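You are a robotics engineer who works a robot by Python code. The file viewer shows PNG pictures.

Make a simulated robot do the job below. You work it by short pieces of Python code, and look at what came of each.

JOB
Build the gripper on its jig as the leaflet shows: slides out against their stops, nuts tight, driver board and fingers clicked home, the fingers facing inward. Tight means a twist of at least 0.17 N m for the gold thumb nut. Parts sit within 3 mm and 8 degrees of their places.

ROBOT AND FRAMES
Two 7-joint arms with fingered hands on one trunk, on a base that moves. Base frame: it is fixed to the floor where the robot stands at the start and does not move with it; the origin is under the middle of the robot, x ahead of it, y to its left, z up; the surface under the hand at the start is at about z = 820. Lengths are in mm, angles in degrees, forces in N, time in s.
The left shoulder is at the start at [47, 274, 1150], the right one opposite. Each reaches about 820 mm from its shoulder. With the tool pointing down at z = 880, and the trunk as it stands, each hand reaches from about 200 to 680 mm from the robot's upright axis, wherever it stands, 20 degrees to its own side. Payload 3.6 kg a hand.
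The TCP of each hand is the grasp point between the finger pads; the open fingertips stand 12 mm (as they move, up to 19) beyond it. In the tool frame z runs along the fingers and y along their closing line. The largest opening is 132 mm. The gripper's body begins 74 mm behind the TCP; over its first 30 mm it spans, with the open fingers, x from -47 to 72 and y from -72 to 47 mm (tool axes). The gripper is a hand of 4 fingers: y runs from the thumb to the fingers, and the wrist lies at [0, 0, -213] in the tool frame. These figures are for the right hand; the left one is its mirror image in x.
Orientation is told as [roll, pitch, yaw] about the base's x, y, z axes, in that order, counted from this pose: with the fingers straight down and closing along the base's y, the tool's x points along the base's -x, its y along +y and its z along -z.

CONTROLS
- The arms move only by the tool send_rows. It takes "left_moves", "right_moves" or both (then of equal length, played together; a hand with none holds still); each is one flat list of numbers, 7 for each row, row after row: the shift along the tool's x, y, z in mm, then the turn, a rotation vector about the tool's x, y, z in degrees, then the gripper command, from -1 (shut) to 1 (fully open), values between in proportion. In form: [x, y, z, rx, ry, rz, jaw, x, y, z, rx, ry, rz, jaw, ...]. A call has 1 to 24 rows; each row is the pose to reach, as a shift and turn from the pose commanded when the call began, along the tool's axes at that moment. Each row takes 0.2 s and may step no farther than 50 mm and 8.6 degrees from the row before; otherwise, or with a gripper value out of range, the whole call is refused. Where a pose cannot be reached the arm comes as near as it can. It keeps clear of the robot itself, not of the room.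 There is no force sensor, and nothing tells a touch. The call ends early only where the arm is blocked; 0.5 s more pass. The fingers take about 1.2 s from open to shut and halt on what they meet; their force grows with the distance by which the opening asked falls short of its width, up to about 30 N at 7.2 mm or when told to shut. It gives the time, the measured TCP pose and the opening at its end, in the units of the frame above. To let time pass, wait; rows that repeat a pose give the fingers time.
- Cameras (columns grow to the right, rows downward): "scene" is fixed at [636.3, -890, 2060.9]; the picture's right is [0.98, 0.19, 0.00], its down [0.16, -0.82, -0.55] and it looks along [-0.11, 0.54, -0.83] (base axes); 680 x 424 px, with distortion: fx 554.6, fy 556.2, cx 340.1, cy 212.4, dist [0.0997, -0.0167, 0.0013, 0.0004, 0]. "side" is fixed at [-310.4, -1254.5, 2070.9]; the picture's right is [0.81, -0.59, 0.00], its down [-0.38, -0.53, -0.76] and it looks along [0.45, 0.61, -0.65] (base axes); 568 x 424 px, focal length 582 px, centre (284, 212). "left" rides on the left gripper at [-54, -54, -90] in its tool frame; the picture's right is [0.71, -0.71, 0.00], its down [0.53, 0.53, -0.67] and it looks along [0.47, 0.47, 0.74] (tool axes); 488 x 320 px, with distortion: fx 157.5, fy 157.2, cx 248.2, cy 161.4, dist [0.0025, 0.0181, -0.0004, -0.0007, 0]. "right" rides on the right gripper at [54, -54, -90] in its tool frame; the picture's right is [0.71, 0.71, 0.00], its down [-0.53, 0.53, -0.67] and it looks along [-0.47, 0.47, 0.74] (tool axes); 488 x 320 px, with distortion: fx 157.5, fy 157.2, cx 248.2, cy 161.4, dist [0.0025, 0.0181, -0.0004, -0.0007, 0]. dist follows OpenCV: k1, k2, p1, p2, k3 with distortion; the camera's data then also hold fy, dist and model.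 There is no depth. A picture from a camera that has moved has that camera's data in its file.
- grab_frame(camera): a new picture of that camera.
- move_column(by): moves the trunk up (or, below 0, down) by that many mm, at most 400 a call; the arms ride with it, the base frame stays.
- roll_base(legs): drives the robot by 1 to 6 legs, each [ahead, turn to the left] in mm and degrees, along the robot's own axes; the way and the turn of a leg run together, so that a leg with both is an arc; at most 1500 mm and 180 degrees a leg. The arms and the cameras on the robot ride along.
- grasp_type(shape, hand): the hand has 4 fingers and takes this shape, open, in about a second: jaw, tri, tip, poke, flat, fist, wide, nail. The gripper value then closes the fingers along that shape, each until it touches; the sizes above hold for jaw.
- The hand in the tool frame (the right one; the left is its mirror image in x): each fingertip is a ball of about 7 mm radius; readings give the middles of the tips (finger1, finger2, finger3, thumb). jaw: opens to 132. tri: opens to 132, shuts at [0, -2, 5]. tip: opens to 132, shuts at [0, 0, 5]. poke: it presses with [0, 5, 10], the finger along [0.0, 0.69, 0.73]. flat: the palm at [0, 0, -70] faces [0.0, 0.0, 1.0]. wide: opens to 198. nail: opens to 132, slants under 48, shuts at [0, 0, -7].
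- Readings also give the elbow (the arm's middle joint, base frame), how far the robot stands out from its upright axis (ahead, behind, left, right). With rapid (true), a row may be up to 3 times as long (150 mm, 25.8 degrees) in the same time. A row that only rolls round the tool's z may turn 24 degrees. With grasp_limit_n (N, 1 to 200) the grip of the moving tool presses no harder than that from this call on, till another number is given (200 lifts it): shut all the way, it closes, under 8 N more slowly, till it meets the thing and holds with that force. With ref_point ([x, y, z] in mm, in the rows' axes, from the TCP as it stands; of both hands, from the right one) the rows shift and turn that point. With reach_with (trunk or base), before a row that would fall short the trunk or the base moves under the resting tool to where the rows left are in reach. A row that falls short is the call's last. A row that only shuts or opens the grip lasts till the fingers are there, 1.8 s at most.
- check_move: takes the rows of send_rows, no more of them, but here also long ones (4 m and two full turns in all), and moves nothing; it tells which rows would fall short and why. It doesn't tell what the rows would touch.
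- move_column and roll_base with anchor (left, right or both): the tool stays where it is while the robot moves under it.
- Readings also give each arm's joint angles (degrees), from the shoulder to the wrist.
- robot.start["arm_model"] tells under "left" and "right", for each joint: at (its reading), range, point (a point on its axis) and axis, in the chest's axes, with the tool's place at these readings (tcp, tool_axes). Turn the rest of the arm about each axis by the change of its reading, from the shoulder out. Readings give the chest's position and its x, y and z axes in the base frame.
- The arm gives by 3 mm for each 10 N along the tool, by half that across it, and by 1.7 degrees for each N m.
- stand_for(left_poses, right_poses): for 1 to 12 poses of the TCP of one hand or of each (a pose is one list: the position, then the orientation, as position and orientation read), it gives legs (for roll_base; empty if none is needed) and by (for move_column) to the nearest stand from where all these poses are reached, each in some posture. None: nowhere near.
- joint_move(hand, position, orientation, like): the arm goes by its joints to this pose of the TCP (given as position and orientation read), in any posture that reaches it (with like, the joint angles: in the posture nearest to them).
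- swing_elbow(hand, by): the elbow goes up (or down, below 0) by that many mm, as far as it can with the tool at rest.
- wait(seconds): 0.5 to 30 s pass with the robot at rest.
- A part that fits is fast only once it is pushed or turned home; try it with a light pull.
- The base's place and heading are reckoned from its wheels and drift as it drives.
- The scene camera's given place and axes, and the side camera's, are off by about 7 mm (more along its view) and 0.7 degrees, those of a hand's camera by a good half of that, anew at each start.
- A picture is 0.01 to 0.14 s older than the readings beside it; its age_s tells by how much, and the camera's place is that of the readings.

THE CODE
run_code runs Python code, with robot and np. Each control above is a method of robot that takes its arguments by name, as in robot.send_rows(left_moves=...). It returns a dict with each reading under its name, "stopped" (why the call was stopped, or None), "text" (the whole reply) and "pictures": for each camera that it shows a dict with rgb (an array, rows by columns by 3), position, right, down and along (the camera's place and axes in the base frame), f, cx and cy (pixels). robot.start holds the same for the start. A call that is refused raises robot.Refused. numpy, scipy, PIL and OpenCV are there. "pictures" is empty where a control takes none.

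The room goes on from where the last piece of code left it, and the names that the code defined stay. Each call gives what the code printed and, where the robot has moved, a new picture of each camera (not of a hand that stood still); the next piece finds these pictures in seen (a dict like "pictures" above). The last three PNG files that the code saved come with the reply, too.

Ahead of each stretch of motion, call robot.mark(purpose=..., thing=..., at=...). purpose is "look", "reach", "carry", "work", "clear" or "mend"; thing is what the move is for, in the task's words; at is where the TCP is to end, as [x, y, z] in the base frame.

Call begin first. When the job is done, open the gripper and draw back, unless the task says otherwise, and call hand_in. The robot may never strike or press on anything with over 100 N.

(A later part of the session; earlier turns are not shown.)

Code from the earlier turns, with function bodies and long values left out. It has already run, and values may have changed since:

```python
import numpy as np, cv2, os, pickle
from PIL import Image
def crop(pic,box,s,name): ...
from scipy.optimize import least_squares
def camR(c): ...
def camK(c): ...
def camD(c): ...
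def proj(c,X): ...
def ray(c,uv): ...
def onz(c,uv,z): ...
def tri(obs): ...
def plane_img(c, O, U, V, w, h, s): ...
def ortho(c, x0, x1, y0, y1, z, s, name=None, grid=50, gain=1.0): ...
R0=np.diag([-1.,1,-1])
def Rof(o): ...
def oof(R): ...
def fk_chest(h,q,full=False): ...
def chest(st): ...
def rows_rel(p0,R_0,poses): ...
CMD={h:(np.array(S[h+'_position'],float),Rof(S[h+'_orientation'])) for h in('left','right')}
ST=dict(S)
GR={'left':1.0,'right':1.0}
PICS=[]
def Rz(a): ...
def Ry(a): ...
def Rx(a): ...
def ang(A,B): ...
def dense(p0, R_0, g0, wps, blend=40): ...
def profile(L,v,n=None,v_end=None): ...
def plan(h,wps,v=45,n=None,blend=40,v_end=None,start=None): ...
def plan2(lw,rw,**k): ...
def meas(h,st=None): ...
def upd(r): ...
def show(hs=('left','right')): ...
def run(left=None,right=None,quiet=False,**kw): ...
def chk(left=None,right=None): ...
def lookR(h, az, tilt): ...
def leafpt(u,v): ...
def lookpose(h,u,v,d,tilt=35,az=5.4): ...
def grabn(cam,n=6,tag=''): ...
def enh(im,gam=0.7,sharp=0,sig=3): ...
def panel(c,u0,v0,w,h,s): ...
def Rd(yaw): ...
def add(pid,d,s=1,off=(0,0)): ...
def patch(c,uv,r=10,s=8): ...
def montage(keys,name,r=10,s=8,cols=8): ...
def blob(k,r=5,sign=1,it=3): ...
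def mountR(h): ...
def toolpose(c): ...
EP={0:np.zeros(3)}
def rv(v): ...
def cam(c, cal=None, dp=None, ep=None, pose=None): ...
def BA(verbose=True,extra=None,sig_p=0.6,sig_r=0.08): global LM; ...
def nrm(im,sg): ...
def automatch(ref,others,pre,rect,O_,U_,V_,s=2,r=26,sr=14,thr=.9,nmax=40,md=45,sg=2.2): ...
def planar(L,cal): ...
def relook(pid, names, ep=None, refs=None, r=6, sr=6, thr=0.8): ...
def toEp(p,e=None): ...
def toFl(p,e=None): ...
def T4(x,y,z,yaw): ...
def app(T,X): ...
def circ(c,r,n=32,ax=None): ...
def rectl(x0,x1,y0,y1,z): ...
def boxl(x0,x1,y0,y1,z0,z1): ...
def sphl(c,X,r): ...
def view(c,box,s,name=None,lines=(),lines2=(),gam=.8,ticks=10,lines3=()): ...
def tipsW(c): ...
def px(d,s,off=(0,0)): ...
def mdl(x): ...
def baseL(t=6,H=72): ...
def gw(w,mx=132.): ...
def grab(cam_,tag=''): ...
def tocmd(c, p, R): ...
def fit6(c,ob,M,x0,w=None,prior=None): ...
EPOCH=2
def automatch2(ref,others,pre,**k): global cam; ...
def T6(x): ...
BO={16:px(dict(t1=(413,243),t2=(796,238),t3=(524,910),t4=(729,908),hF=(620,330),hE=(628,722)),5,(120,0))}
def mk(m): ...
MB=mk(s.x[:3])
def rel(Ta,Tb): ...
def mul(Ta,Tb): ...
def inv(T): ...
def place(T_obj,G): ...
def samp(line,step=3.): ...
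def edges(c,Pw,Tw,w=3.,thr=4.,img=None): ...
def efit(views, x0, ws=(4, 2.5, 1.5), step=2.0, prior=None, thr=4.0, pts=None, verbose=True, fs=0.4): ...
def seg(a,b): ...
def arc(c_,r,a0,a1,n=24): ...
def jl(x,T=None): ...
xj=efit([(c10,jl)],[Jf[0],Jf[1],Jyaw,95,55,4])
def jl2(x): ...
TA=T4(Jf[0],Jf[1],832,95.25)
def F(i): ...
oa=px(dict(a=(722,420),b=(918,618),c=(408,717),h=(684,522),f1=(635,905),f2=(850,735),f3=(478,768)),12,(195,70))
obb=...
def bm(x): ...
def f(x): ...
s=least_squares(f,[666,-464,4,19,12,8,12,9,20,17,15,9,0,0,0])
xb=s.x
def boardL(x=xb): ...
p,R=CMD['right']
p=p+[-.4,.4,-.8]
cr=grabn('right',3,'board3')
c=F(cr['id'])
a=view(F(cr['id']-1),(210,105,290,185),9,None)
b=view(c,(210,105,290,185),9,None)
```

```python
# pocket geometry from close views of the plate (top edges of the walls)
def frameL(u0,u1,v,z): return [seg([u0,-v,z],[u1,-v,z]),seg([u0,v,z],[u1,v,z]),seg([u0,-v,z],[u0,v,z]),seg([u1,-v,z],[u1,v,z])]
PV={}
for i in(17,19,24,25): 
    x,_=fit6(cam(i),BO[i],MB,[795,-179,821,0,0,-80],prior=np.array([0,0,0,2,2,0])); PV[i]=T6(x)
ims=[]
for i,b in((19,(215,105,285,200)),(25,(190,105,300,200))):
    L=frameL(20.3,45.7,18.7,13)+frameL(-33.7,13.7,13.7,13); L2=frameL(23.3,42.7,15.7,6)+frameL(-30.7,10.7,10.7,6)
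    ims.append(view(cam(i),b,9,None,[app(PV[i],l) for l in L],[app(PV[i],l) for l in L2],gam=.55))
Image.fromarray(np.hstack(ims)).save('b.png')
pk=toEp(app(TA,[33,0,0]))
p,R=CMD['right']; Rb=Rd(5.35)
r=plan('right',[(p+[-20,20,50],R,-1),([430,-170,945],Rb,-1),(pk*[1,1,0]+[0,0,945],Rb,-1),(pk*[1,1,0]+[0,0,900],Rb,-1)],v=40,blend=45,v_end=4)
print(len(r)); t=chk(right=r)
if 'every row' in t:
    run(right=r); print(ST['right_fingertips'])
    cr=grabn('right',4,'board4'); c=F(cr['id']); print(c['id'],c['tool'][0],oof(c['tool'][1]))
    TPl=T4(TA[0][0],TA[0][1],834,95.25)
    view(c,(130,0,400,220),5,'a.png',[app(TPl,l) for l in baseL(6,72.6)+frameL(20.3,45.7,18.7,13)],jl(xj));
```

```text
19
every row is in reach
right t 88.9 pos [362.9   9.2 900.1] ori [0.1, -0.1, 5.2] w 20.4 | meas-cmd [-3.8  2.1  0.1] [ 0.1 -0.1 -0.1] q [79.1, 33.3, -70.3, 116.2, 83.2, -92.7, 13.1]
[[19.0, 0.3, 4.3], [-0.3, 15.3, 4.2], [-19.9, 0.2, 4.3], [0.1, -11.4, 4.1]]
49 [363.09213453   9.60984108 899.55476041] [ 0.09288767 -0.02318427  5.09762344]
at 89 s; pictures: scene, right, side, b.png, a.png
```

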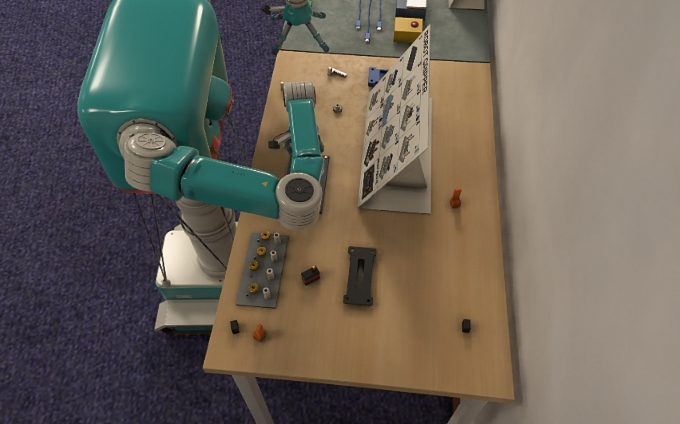

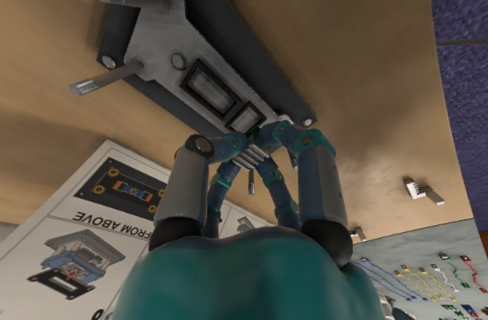

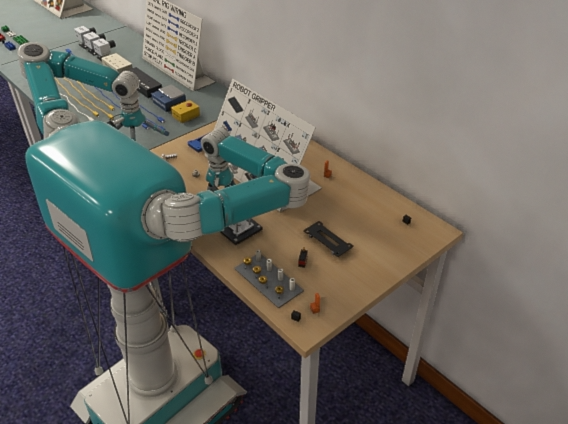

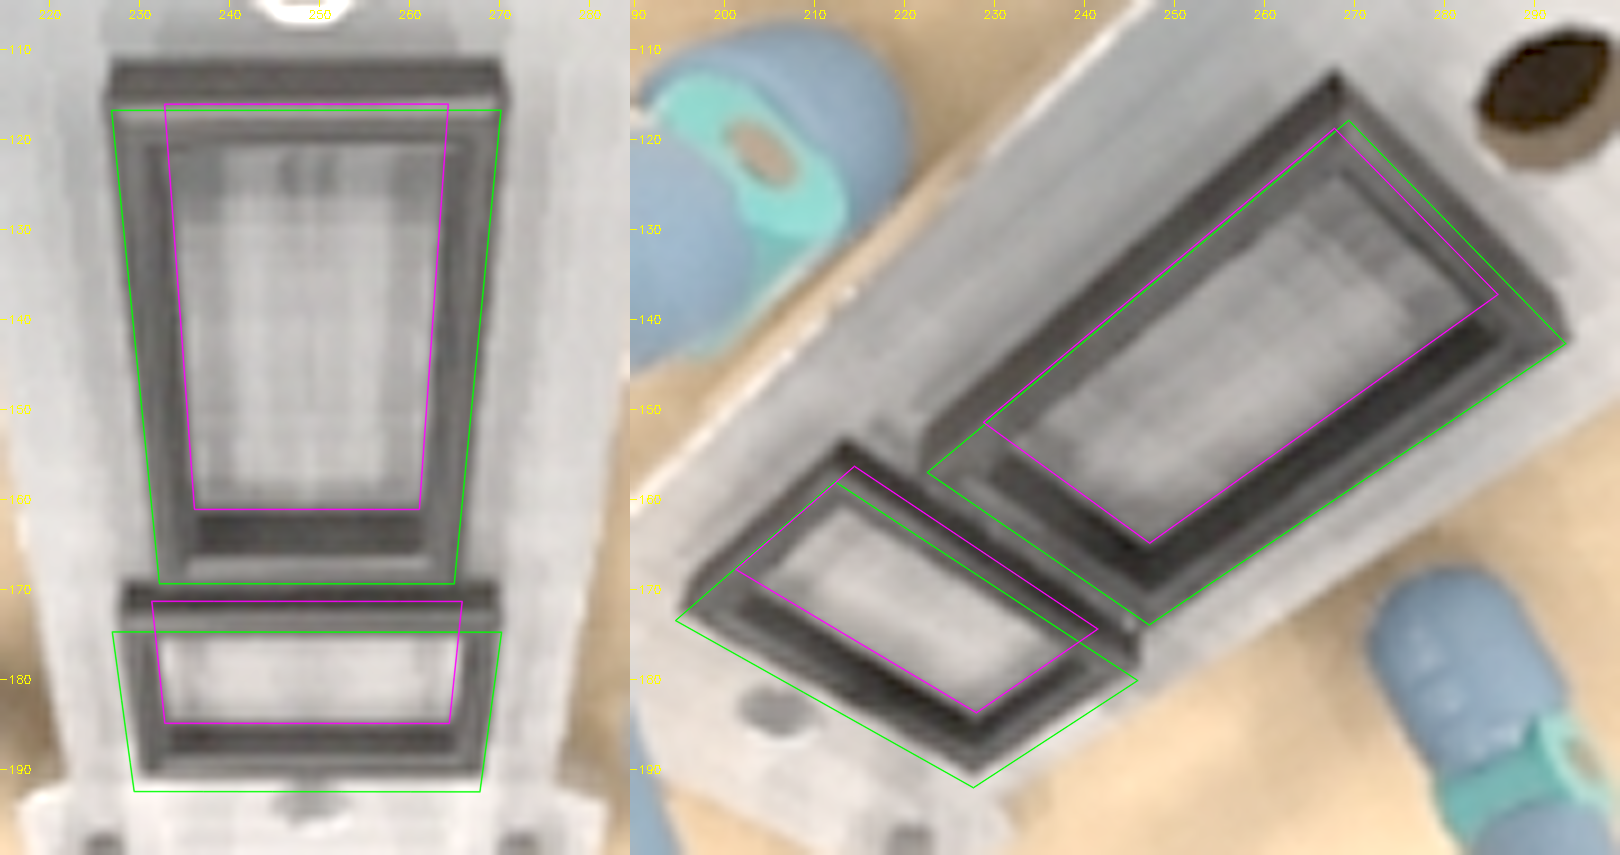

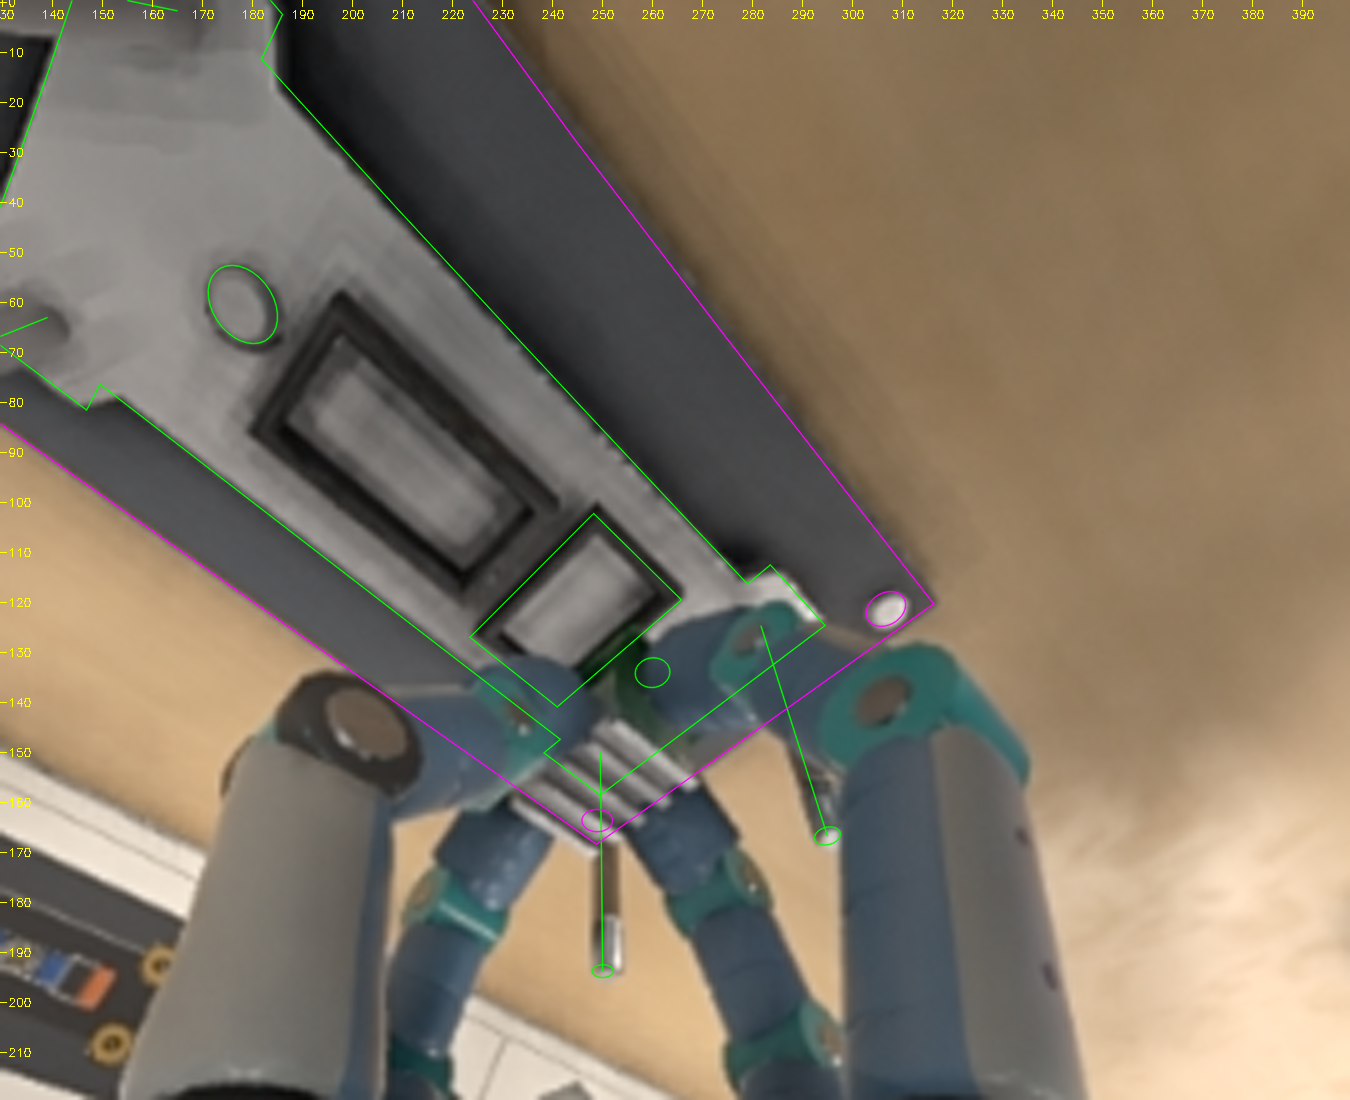

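```python
def pocketL(cpos,uc,a,b,t,h,zb=6):
    # visible contrast edges of a rectangular wall; cpos = camera in the plate frame; a,b inner half sizes
    L=[];A=a+t;B=b+t
    for sg in(-1,1):
        zo=zb if sg*(cpos[0]-uc)>A else zb+h; zi=zb+h if sg*(cpos[0]-uc)>a else zb
        L+=[seg([uc+sg*A,-B+3,zo],[uc+sg*A,B-3,zo]),seg([uc+sg*a,-b+4,zi],[uc+sg*a,b-4,zi])]
        zo=zb if sg*cpos[1]>B else zb+h; zi=zb+h if sg*cpos[1]>b else zb
        L+=[seg([uc-A+4,sg*B,zo],[uc+A-4,sg*B,zo]),seg([uc-a+5,sg*b,zi],[uc+a-5,sg*b,zi])]
    return L
def cin(c,T): return T[1].T@(c['position']-T[0])
vs=[(cam(i),(lambda x,i=i:[app(PV[i],l) for l in pocketL(cin(cam(i),PV[i]),*x[:5])+pocketL(cin(cam(i),PV[i]),*x[5:])])) for i in(17,19,24,25)]
xp=efit(vs,[-10,20.7,10.7,3,6.5,33,9.6,15.6,2.7,5],ws=(1.8,1.2,1.),step=1.5)
Image.fromarray(np.hstack([view(vs[j][0],b,9,None,vs[j][1](xp),gam=.55) for j,b in((1,(215,105,285,200)),(3,(190,105,300,200)))])).save('b.png')
def plateEdges(c,T):
    cp=cin(c,T); return pocketL(cp,*xp[:5])+pocketL(cp,*xp[5:])
c=F(49)
def fA(x):
    T=T4(*x); return [app(T,l) for l in pocketL(cin(c,T),*xp[:5])+[l for j,l in enumerate(pocketL(cin(c,T),*xp[5:])) if j in(0,1,6,7)]+[seg([-50,-28,6],[10,-28,6]),seg([-40,-54.15,-2],[10,-54.15,-2]),circ([86,46,0],4.3),circ([-86,-46,0],4.3)]]
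xa=efit([(c,fA)],[TA[0][0],TA[0][1],834,95.25],ws=(2.5,1.5,1))
a=view(c,(170,50,320,200),7,None,fA(xa),gam=.6)
b=view(c,(225,115,280,180),16,None,gam=.5)
Image.fromarray(a).save('a.png');Image.fromarray(b).save('c.png')
```

```text
efit [-9.56, 20.79, 10.59, 3.86, 6.41, 33.5, 9.71, 15.73, 3.08, 5.02] n 973 / 976 med 0.25 rms 0.31 sd [0.05, 0.05, 0.03, 0.05, 0.1, 0.07, 0.07, 0.08, 0.11, 0.13]
efit [370.13, -25.22, 834.14, 95.27] n 219 / 233 med 0.12 rms 0.2 sd [0.08, 0.06, 0.16, 0.07]
at 89 s; pictures: b.png, a.png, c.png
```

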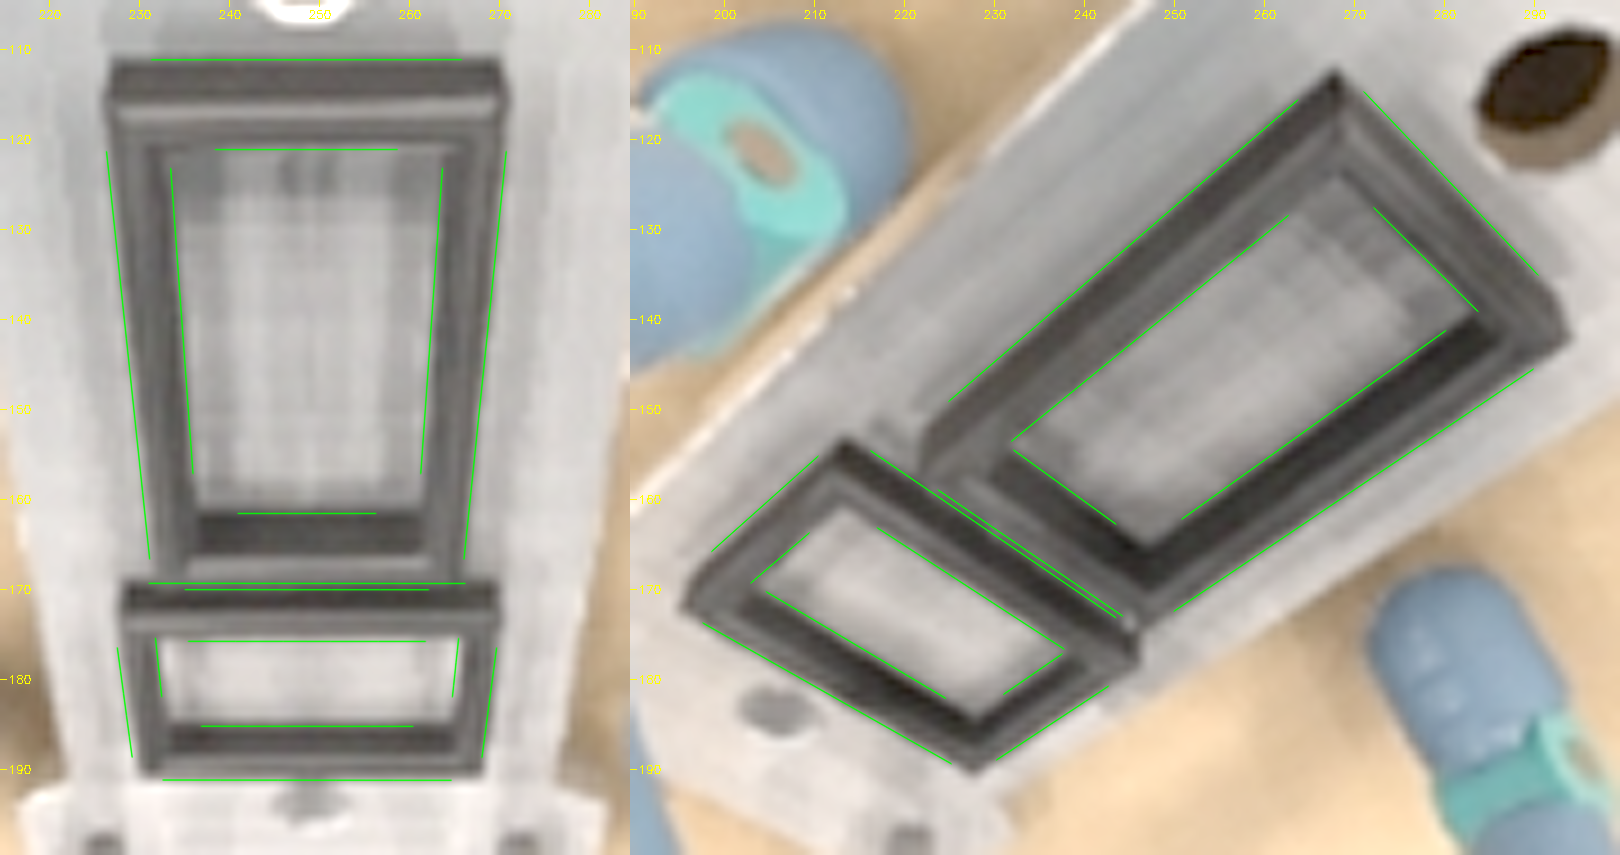

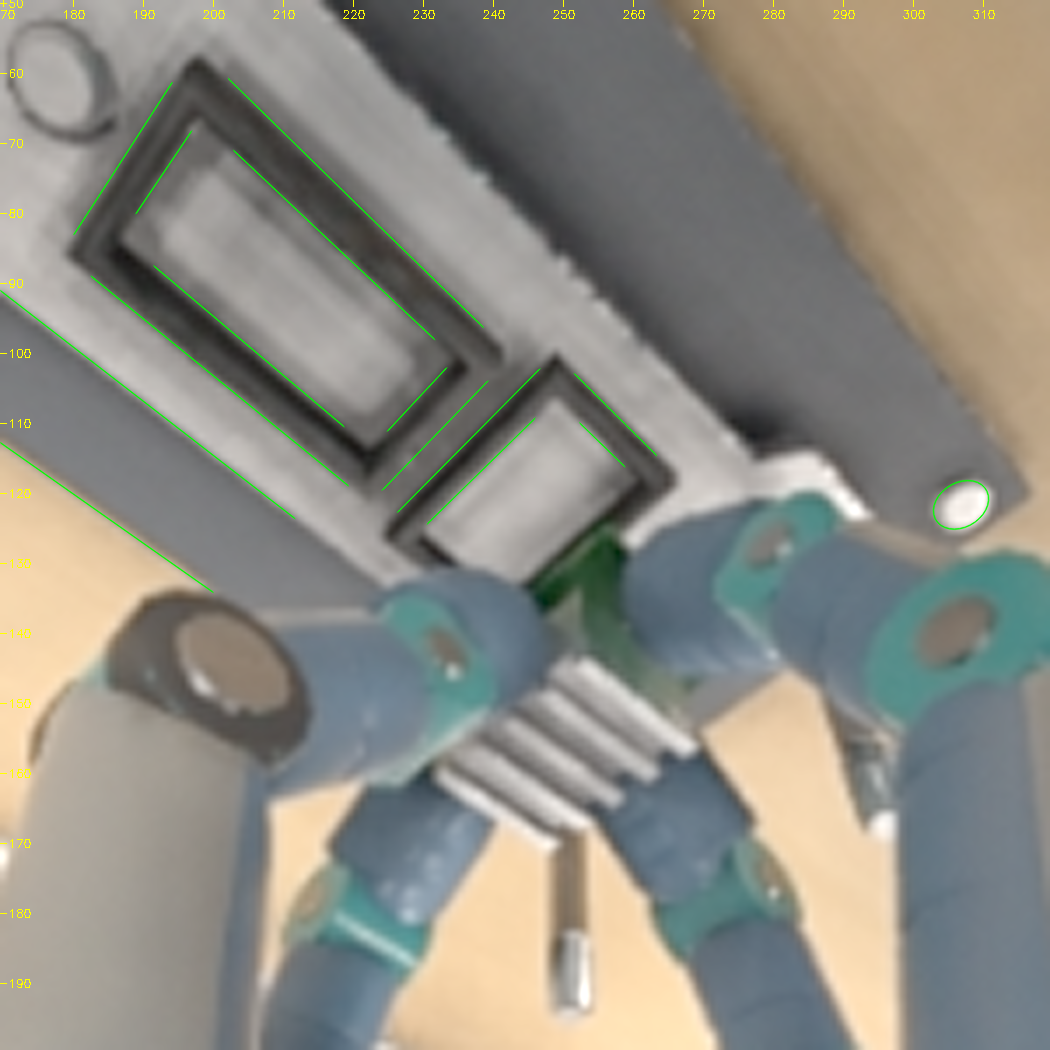

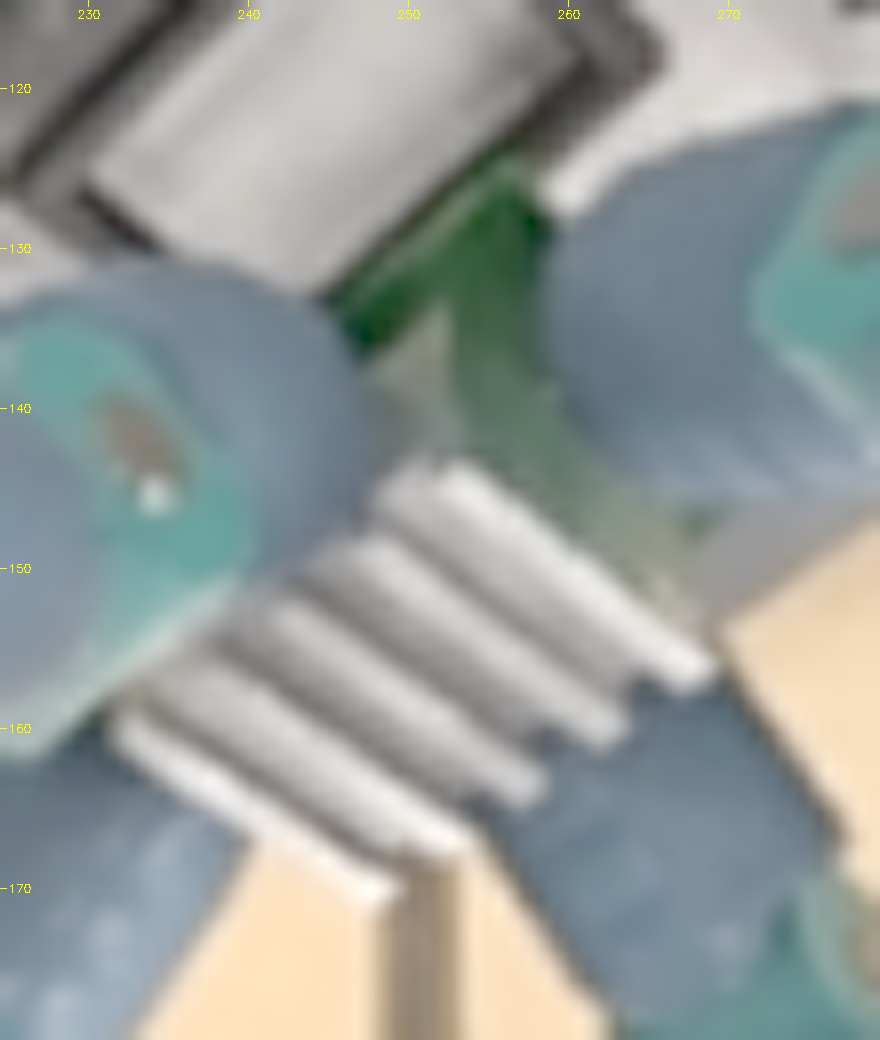

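```python
o46=px(dict(a=(742,338),c=(362,668),h=(692,440),f1=(628,903),f2=(888,722),f3=(432,757)),12,(195,95))
o49=px(dict(a=(520,146),h=(440,300),f1=(385,903),f2=(712,672),f3=(108,735)),16,(225,115))
def f(x):
    M=bm(x); return np.r_[np.ravel([proj(F(45),M[k]+x[15:18])-v for k,v in oa.items()]),np.ravel([proj(F(46),M[k])-v for k,v in o46.items()]),np.ravel([proj(F(24),M[k]+x[12:15])-v for k,v in obb.items()]),x[12:15]/np.array([2,2,1])*.4,x[15:18]/.8*.4]
s=least_squares(f,np.r_[xb,0,0,0]); xb=s.x; print(np.round(xb,1).tolist())
Tb=T4(xb[0],xb[1],820,xb[2]); print('in tool at 46',rel(F(46)['tool'],Tb)[0])
Mb={k:Tb[1].T@(v-Tb[0]) for k,v in bm(xb).items()}
zb=c['tool'][0][2]-19.4
x,r_=fit6(c,o49,Mb,[363,11,zb,0,0,5],prior=np.array([0,0,.6,.15,.15,0])); print(np.round(x,2),np.round(r_,1))
G=rel(c['tool'],T6(x)); print('in tool',G[0])
G=(np.array([(G[0][0]-.45)/2,(G[0][1]+1.95)/2,19.4]),R0@Rz(.5*(x[5]-oof(c['tool'][1])[2])))
Tpl=T4(*xa)
tp,tR=place(mul(Tpl,T4(33.6,0,6+5+3.5,-90)),G); print(tp,oof(tR))
def toEpP(p,R): return toEp(p),Rz(-EP[EPOCH][2])@R
p,R=toEpP(tp,tR); p=p+[1.0,0,0]
run(right=plan('right',[(p+[0,0,10],R,-1),(p,R,-1)],v=9,v_end=2)); print(ST['right_fingertips'])
cr=grabn('right',4,'board5'); c=F(cr['id']); print(c['id'],c['tool'][0],oof(c['tool'][1]))
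def fA(x):
    T=T4(*x); return [app(T,l) for l in [l for j,l in enumerate(pocketL(cin(c,T),*xp[:5])) if j in(0,1,6,7)]+[seg([-50,-28,6],[-25,-28,6]),seg([-50,28,6],[30,28,6]),seg([-45,-54.15,-2],[-30,-54.15,-2]),circ([-86,-46,0],4.3),circ([-44,0,6],6)]]
xa2=efit([(c,fA)],xa,ws=(3,1.5,1))
d=rel(T4(*xa2),mul(c['tool'],G)); print('board in plate',d[0],oof(d[1]@R0))
view(c,(90,20,340,200),6,'a.png',fA(xa2),[app(T4(*xa2),l) for l in frameL(33.5-12.8,33.5+12.8,18.8,11)],lines3=[app(mul(c['tool'],G),l) for l in boardL(xb)],gam=.6);
```

```text
[664.7, -461.0, 3.7, 18.7, 12.2, 7.4, 11.8, 9.1, 20.4, 17.9, 15.3, 7.1, 0.4, -2.3, -0.5, 0.5, -0.6, 0.1]
in tool at 46 [ 0.37868233  0.64099546 19.32279695]
[ 3.6277e+02  1.1190e+01  8.8147e+02 -1.9000e-01 -1.0000e-02  5.4500e+00] [-0.8  1.2  0.5 -0.3 -0.5 -0.   0.2 -0.6  0.6 -0.6 -0.   0.   0.8 -0.
 -0.   0. ]
in tool [ 0.19078745  1.57514639 18.08652493]
[367.06909833   6.47426739 868.04470384] [0.         0.         5.09193015]
right t 90.3 pos [365.5   7.4 867.3] ori [0.1, -0.1, 5.3] w 20.3 | meas-cmd [-2.3  1.1 -0.7] [ 0.1 -0.1  0.1] q [76.2, 32.9, -73.1, 115.0, 79.1, -90.4, 11.7]
[[19.0, 0.3, 4.3], [-0.3, 15.3, 4.2], [-19.9, 0.2, 4.3], [0.1, -11.4, 4.1]]
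50 [366.37653001   7.64034108 867.03852775] [ 0.00961294 -0.07206863  5.20821527]
efit [369.59, -25.22, 833.23, 95.33] n 142 / 147 med 0.25 rms 0.36 sd [0.08, 0.06, 0.19, 0.08]
board in plate [ 3.47842311e+01 -1.22995428e-02  1.44113488e+01] [ 9.39208082e-03 -7.20977415e-02 -8.99483924e+01]
at 90 s; pictures: scene, right, side, a.png
```

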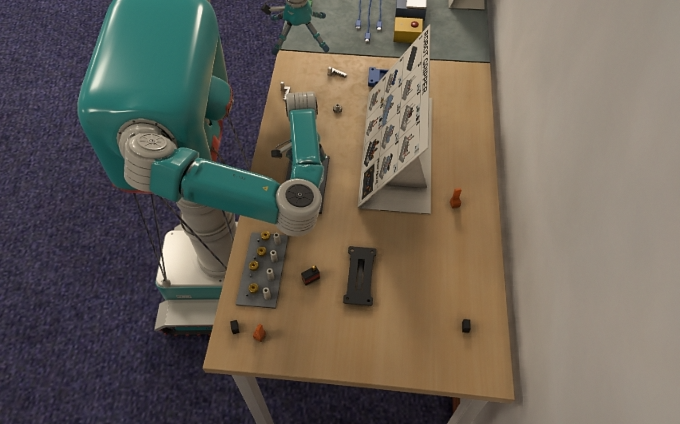

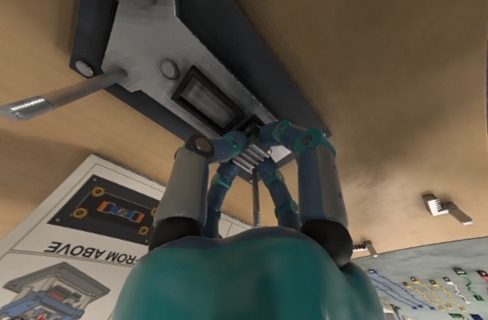

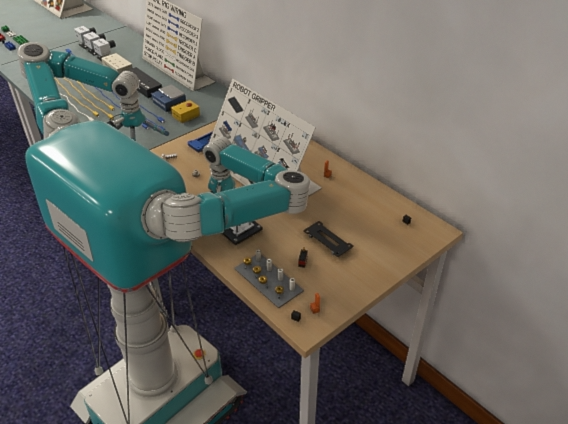

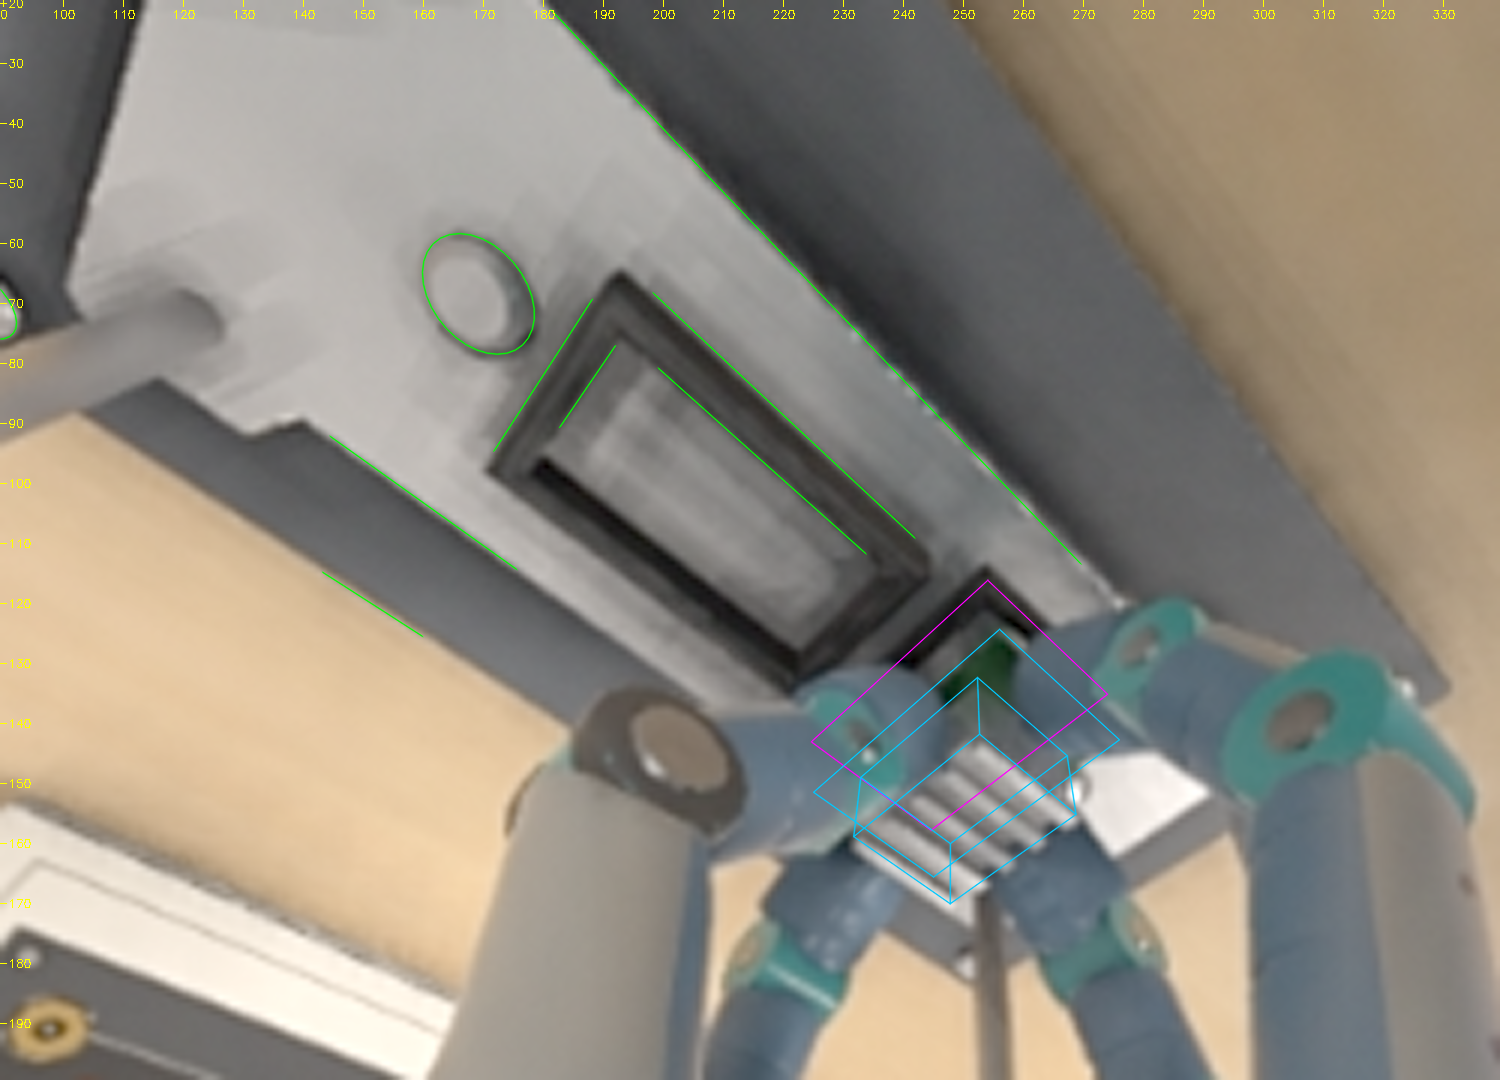

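```python
p,R=CMD['right']; p=p+Tpl[1]@[-0.95,0.25,0]
run(right=[(p+[0,0,-d],R,-1) for d in(0.5,2,4,6,7.5,8.7)]); print(ST['right_fingertips'])
cr=grabn('right',3,'board6'); c=F(cr['id']); print(c['id'],c['tool'][0],oof(c['tool'][1]))
xa3=efit([(c,fA)],xa2,ws=(3,1.5,1))
d=rel(T4(*xa3),mul(c['tool'],G)); print('board in plate',d[0],oof(d[1]@R0))
view(c,(190,90,310,190),11,'a.png',fA(xa3),[app(T4(*xa3),l) for l in frameL(33.5-12.8,33.5+12.8,18.8,11)],lines3=[app(mul(c['tool'],G),l) for l in boardL(xb)],gam=.6);
```

```text
right t 91.9 pos [367.1   5.  859.4] ori [0.1, 0.0, 5.3] w 20.3 | meas-cmd [-0.5 -0.3  0.1] [0.1 0.  0.1] q [75.2, 33.2, -73.7, 115.1, 77.9, -89.7, 11.5]
[[19.0, 0.3, 4.3], [-0.3, 15.3, 4.2], [-19.9, 0.2, 4.3], [0.1, -11.4, 4.1]]
51 [366.97422883   4.97894191 859.97099318] [ 0.14438686 -0.00596176  5.182405  ]
efit [370.29, -26.71, 834.02, 95.56] n 143 / 146 med 0.25 rms 0.34 sd [0.08, 0.05, 0.17, 0.08]
board in plate [33.67049885  0.08500806  6.55475558] [ 1.44367912e-01 -6.40413417e-03 -9.02068401e+01]
at 92 s; pictures: scene, right, side, a.png
```

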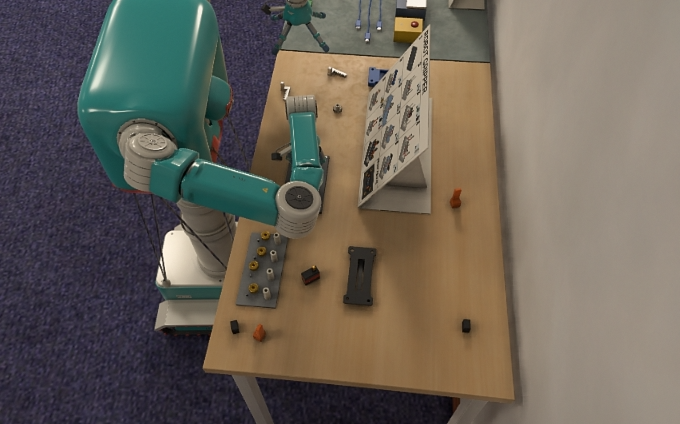

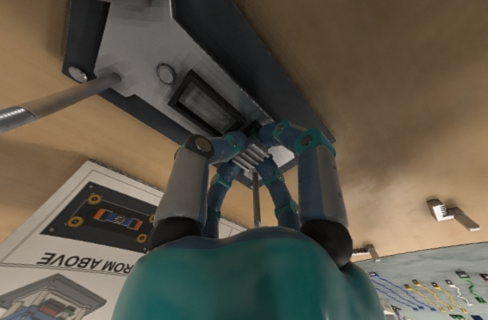

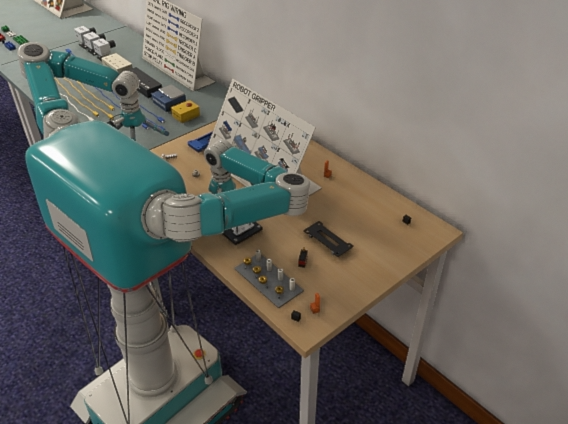

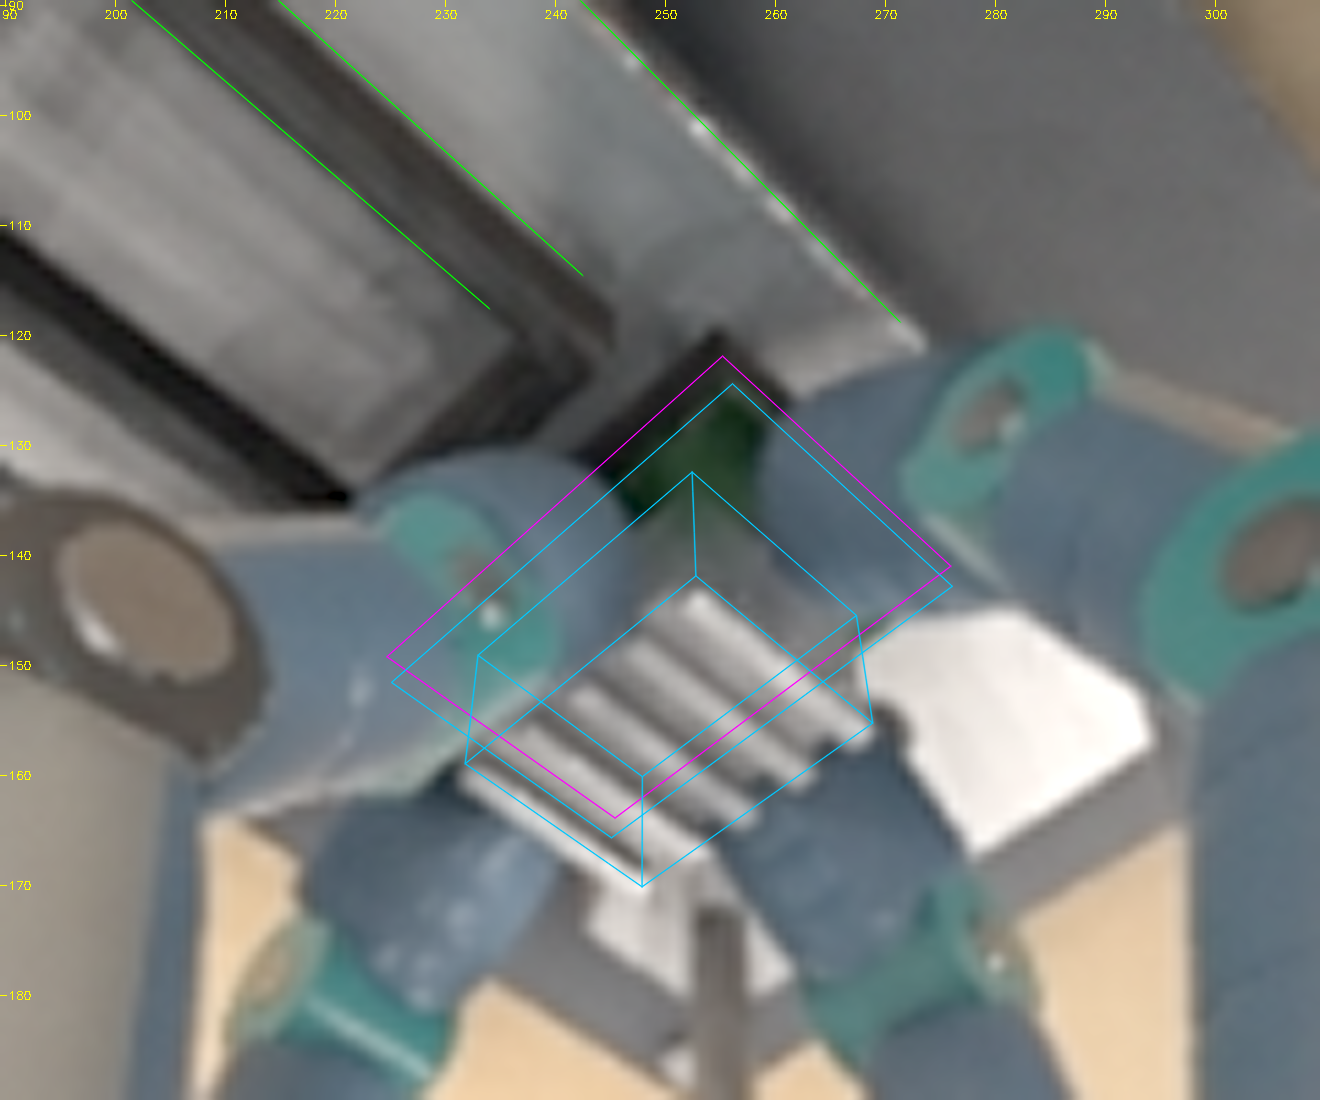

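```python
robot.mark(purpose='work',thing='driver board',at=[367,6,858])
p,R=CMD['right']; p0=p.copy()
run(right=[(p+[0,0,-d],R,-1) for d in(2,4,6,8,9)]); print(ST['right_fingertips'])
cr=grab('right','board7'); c=F(cr['id']); print(c['id'],c['tool'][0],oof(c['tool'][1]))
run(right=[(p+[0,0,-d],R,-1) for d in(5,1.5)])
xa3=efit([(c,fA)],xa3,ws=(3,1.5,1))
d=rel(T4(*xa3),mul(c['tool'],G)); print('board in plate (if no slip)',d[0],oof(d[1]@R0))
a=view(c,(215,105,290,180),10,None,[],[app(T4(*xa3),l) for l in frameL(33.5-12.8,33.5+12.8,18.8,11)],lines3=[app(mul(c['tool'],G),l) for l in boardL(xb)],gam=.6)
cr=grabn('right',2,'board8'); c=F(cr['id']); xa4=efit([(c,fA)],xa3,ws=(3,1.5,1)); d=rel(T4(*xa4),mul(c['tool'],G)); print('board in plate (if no slip)',d[0])
b=view(c,(215,105,290,180),10,None,[],[app(T4(*xa4),l) for l in frameL(33.5-12.8,33.5+12.8,18.8,11)],lines3=[app(mul(c['tool'],G),l) for l in boardL(xb)],gam=.6)
Image.fromarray(np.hstack([a,b])).save('a.png')
```

```text
right t 93.0 pos [367.   5. 859.] ori [0.4, -0.3, 5.3] w 20.3 | meas-cmd [-0.6 -0.3  8.7] [ 0.4 -0.3  0.1] q [75.0, 33.2, -73.7, 115.2, 77.5, -89.5, 11.4]
[[19.0, 0.3, 4.3], [-0.3, 15.3, 4.2], [-19.9, 0.2, 4.3], [0.1, -11.4, 4.1]]
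52 [367.01696662   5.18825958 859.1644301 ] [ 0.37092886 -0.29307093  5.21055919]
right t 93.6 pos [367.1   5.  859.2] ori [0.3, -0.2, 5.3] w 20.3 | meas-cmd [-0.5 -0.3  1.4] [ 0.3 -0.2  0.1] q [75.1, 33.2, -73.7, 115.2, 77.8, -89.7, 11.5]
efit [370.31, -26.55, 833.85, 95.58] n 143 / 147 med 0.25 rms 0.36 sd [0.08, 0.05, 0.17, 0.08]
board in plate (if no slip) [33.79322609 -0.04686168  5.92619844] [  0.37002916  -0.29420607 -90.19549414]
efit [370.43, -26.04, 833.95, 95.56] n 143 / 147 med 0.26 rms 0.33 sd [0.08, 0.05, 0.16, 0.07]
board in plate (if no slip) [ 3.36446921e+01 -1.52062870e-02  6.15463846e+00]
at 94 s; pictures: scene, side, a.png
```

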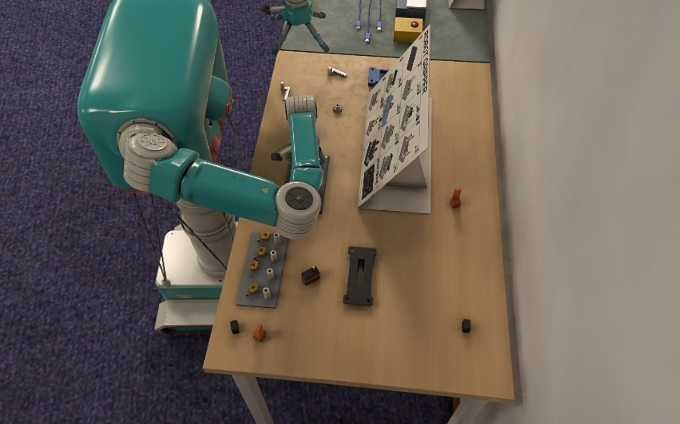

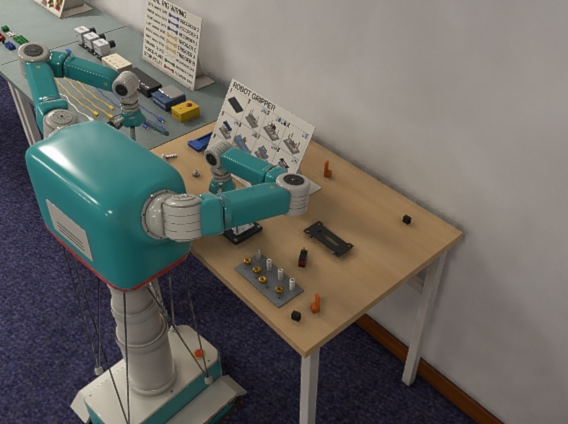

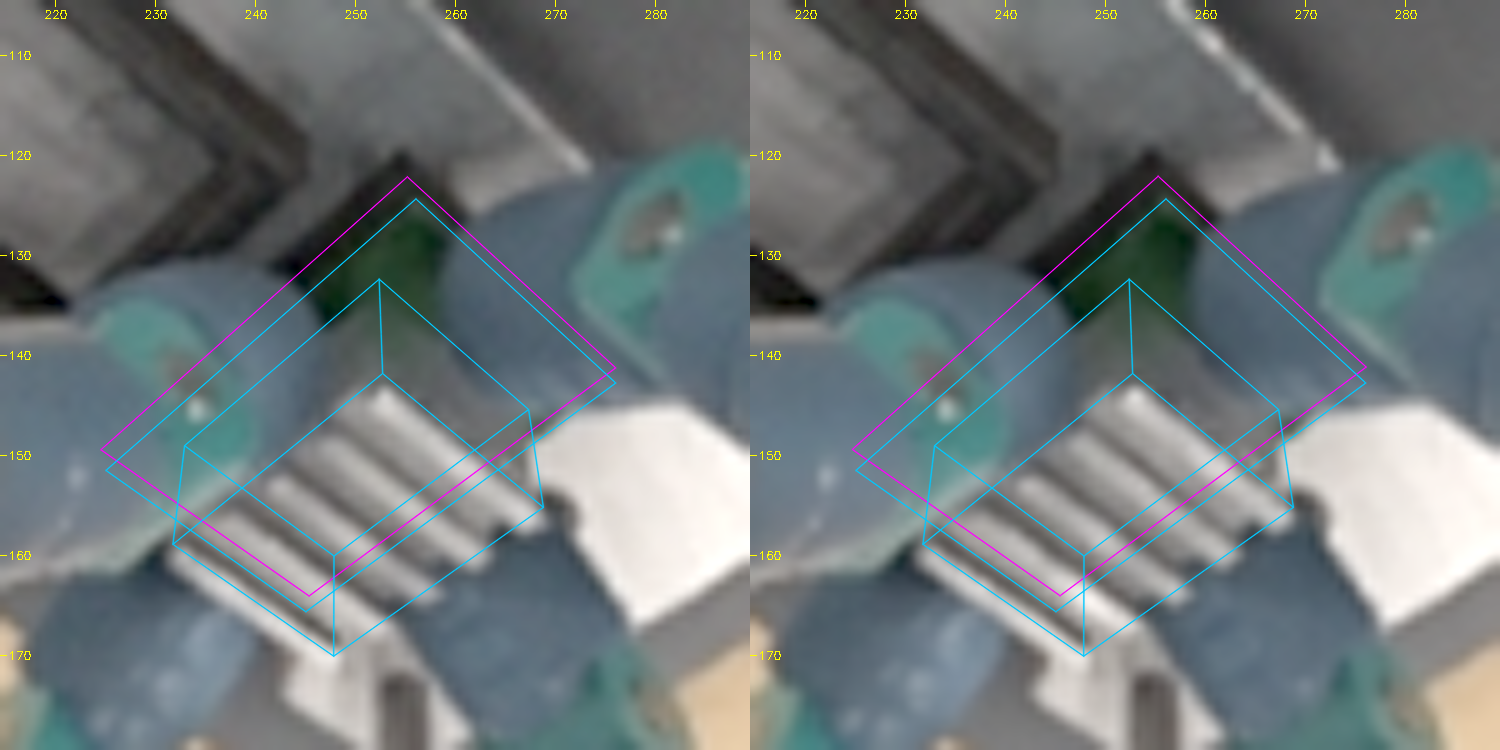

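```python
p,R=CMD['right']
run(right=[(p+[0,0,d],R,-1) for d in(2,4)])
cr=grabn('right',2,'board9'); c=F(cr['id']); print(c['id'],c['tool'][0]); xa5=efit([(c,fA)],xa4,ws=(3,1.5,1)); d=rel(T4(*xa5),mul(c['tool'],G)); print('board in plate (if no slip)',d[0])
a=view(F(cr['id']-1),(215,105,340,190),6,None,gam=.6);b=view(c,(215,105,340,190),6,None,gam=.6)
Image.fromarray(np.hstack([a,b])).save('a.png')
```

```text
right t 94.3 pos [366.    5.7 860.3] ori [0.2, 0.1, 5.3] w 20.4 | meas-cmd [-1.6  0.4 -1.5] [0.2 0.1 0.1] q [75.2, 33.3, -73.6, 115.2, 78.1, -89.7, 11.3]
54 [366.27176584   5.1666359  860.0164056 ]
efit [369.57, -26.43, 833.68, 95.35] n 142 / 147 med 0.35 rms 0.4 sd [0.09, 0.05, 0.21, 0.1]
board in plate (if no slip) [33.60061552  0.22287519  6.94596599]
at 94 s; pictures: scene, side, a.png
```

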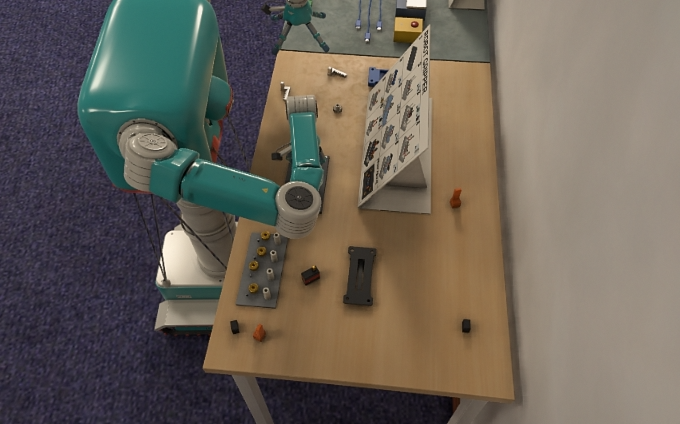

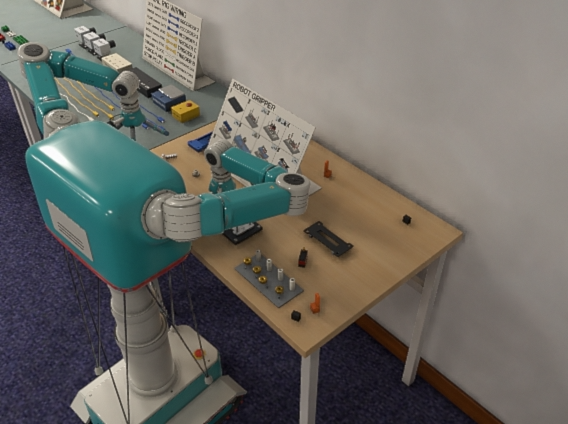

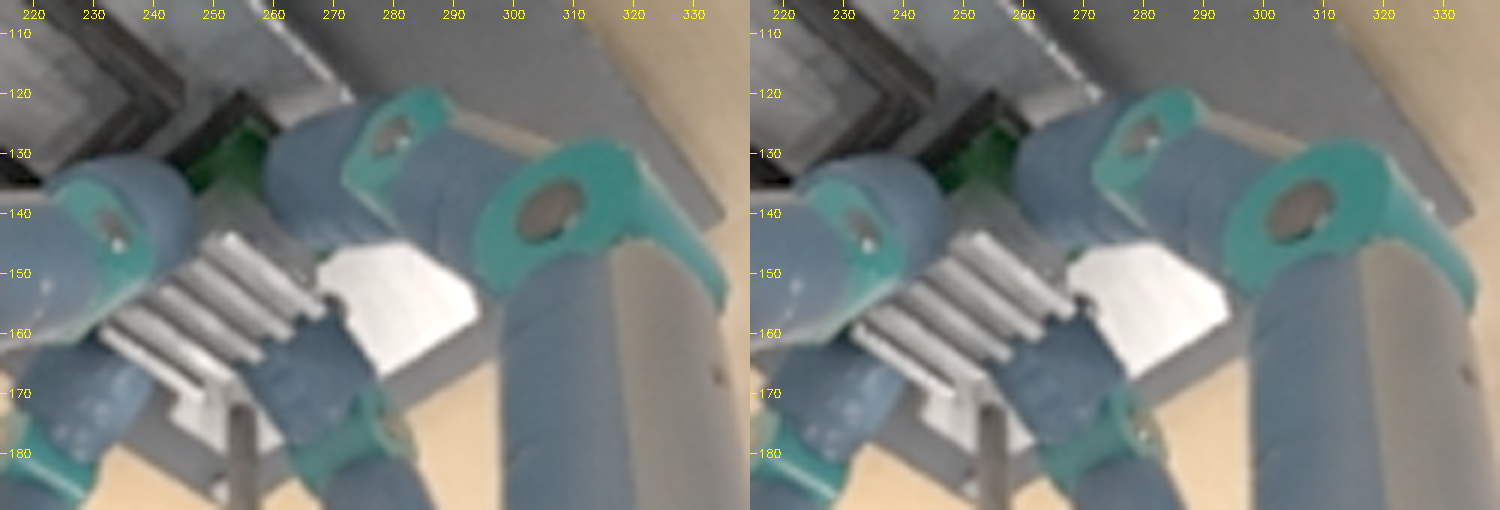

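```python
def shift(i,j,box):
    x0,y0,x1,y1=box; g=lambda k:PICS[k].get('f32',PICS[k]['rgb'].astype(np.float32)).mean(2).astype(np.float32)
    A=g(i)[y0:y1,x0:x1]; M=np.array([[1,0,x0],[0,1,y0]],np.float32)
    cc,M=cv2.findTransformECC(A,g(j),M,cv2.MOTION_TRANSLATION,(3,100,1e-5),None,3); return np.round([M[0,2]-x0,M[1,2]-y0],2),round(cc,3)
for n,b in dict(fins=(245,142,266,165),socket=(246,115,262,124),platecorner=(280,150,297,167),jigcorner=(322,118,342,143),pocket=(205,105,245,128),rack=(420,195,478,228)).items(): print(n,shift(53,54,b),shift(51,52,b))
```

```text
fins (array([ 0.05, -0.15], dtype=float32), 0.98) (array([-0.01,  0.34], dtype=float32), 0.984)
socket (array([0.15, 0.17], dtype=float32), 0.976) (array([0.62, 0.25], dtype=float32), 0.98)
platecorner (array([-0.09,  0.14], dtype=float32), 0.996) (array([0.07, 0.03], dtype=float32), 0.998)
jigcorner (array([-0.26, -0.74], dtype=float32), 0.992) (array([ 0.11, -0.24], dtype=float32), 0.995)
pocket (array([ 0.04, -0.39], dtype=float32), 0.997) (array([-0.19,  0.26], dtype=float32), 0.996)
rack (array([-0.52, -0.63], dtype=float32), 0.993) (array([-0.4 , -0.43], dtype=float32), 0.996)
at 94 s; pictures: none, as the robot has not moved
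```

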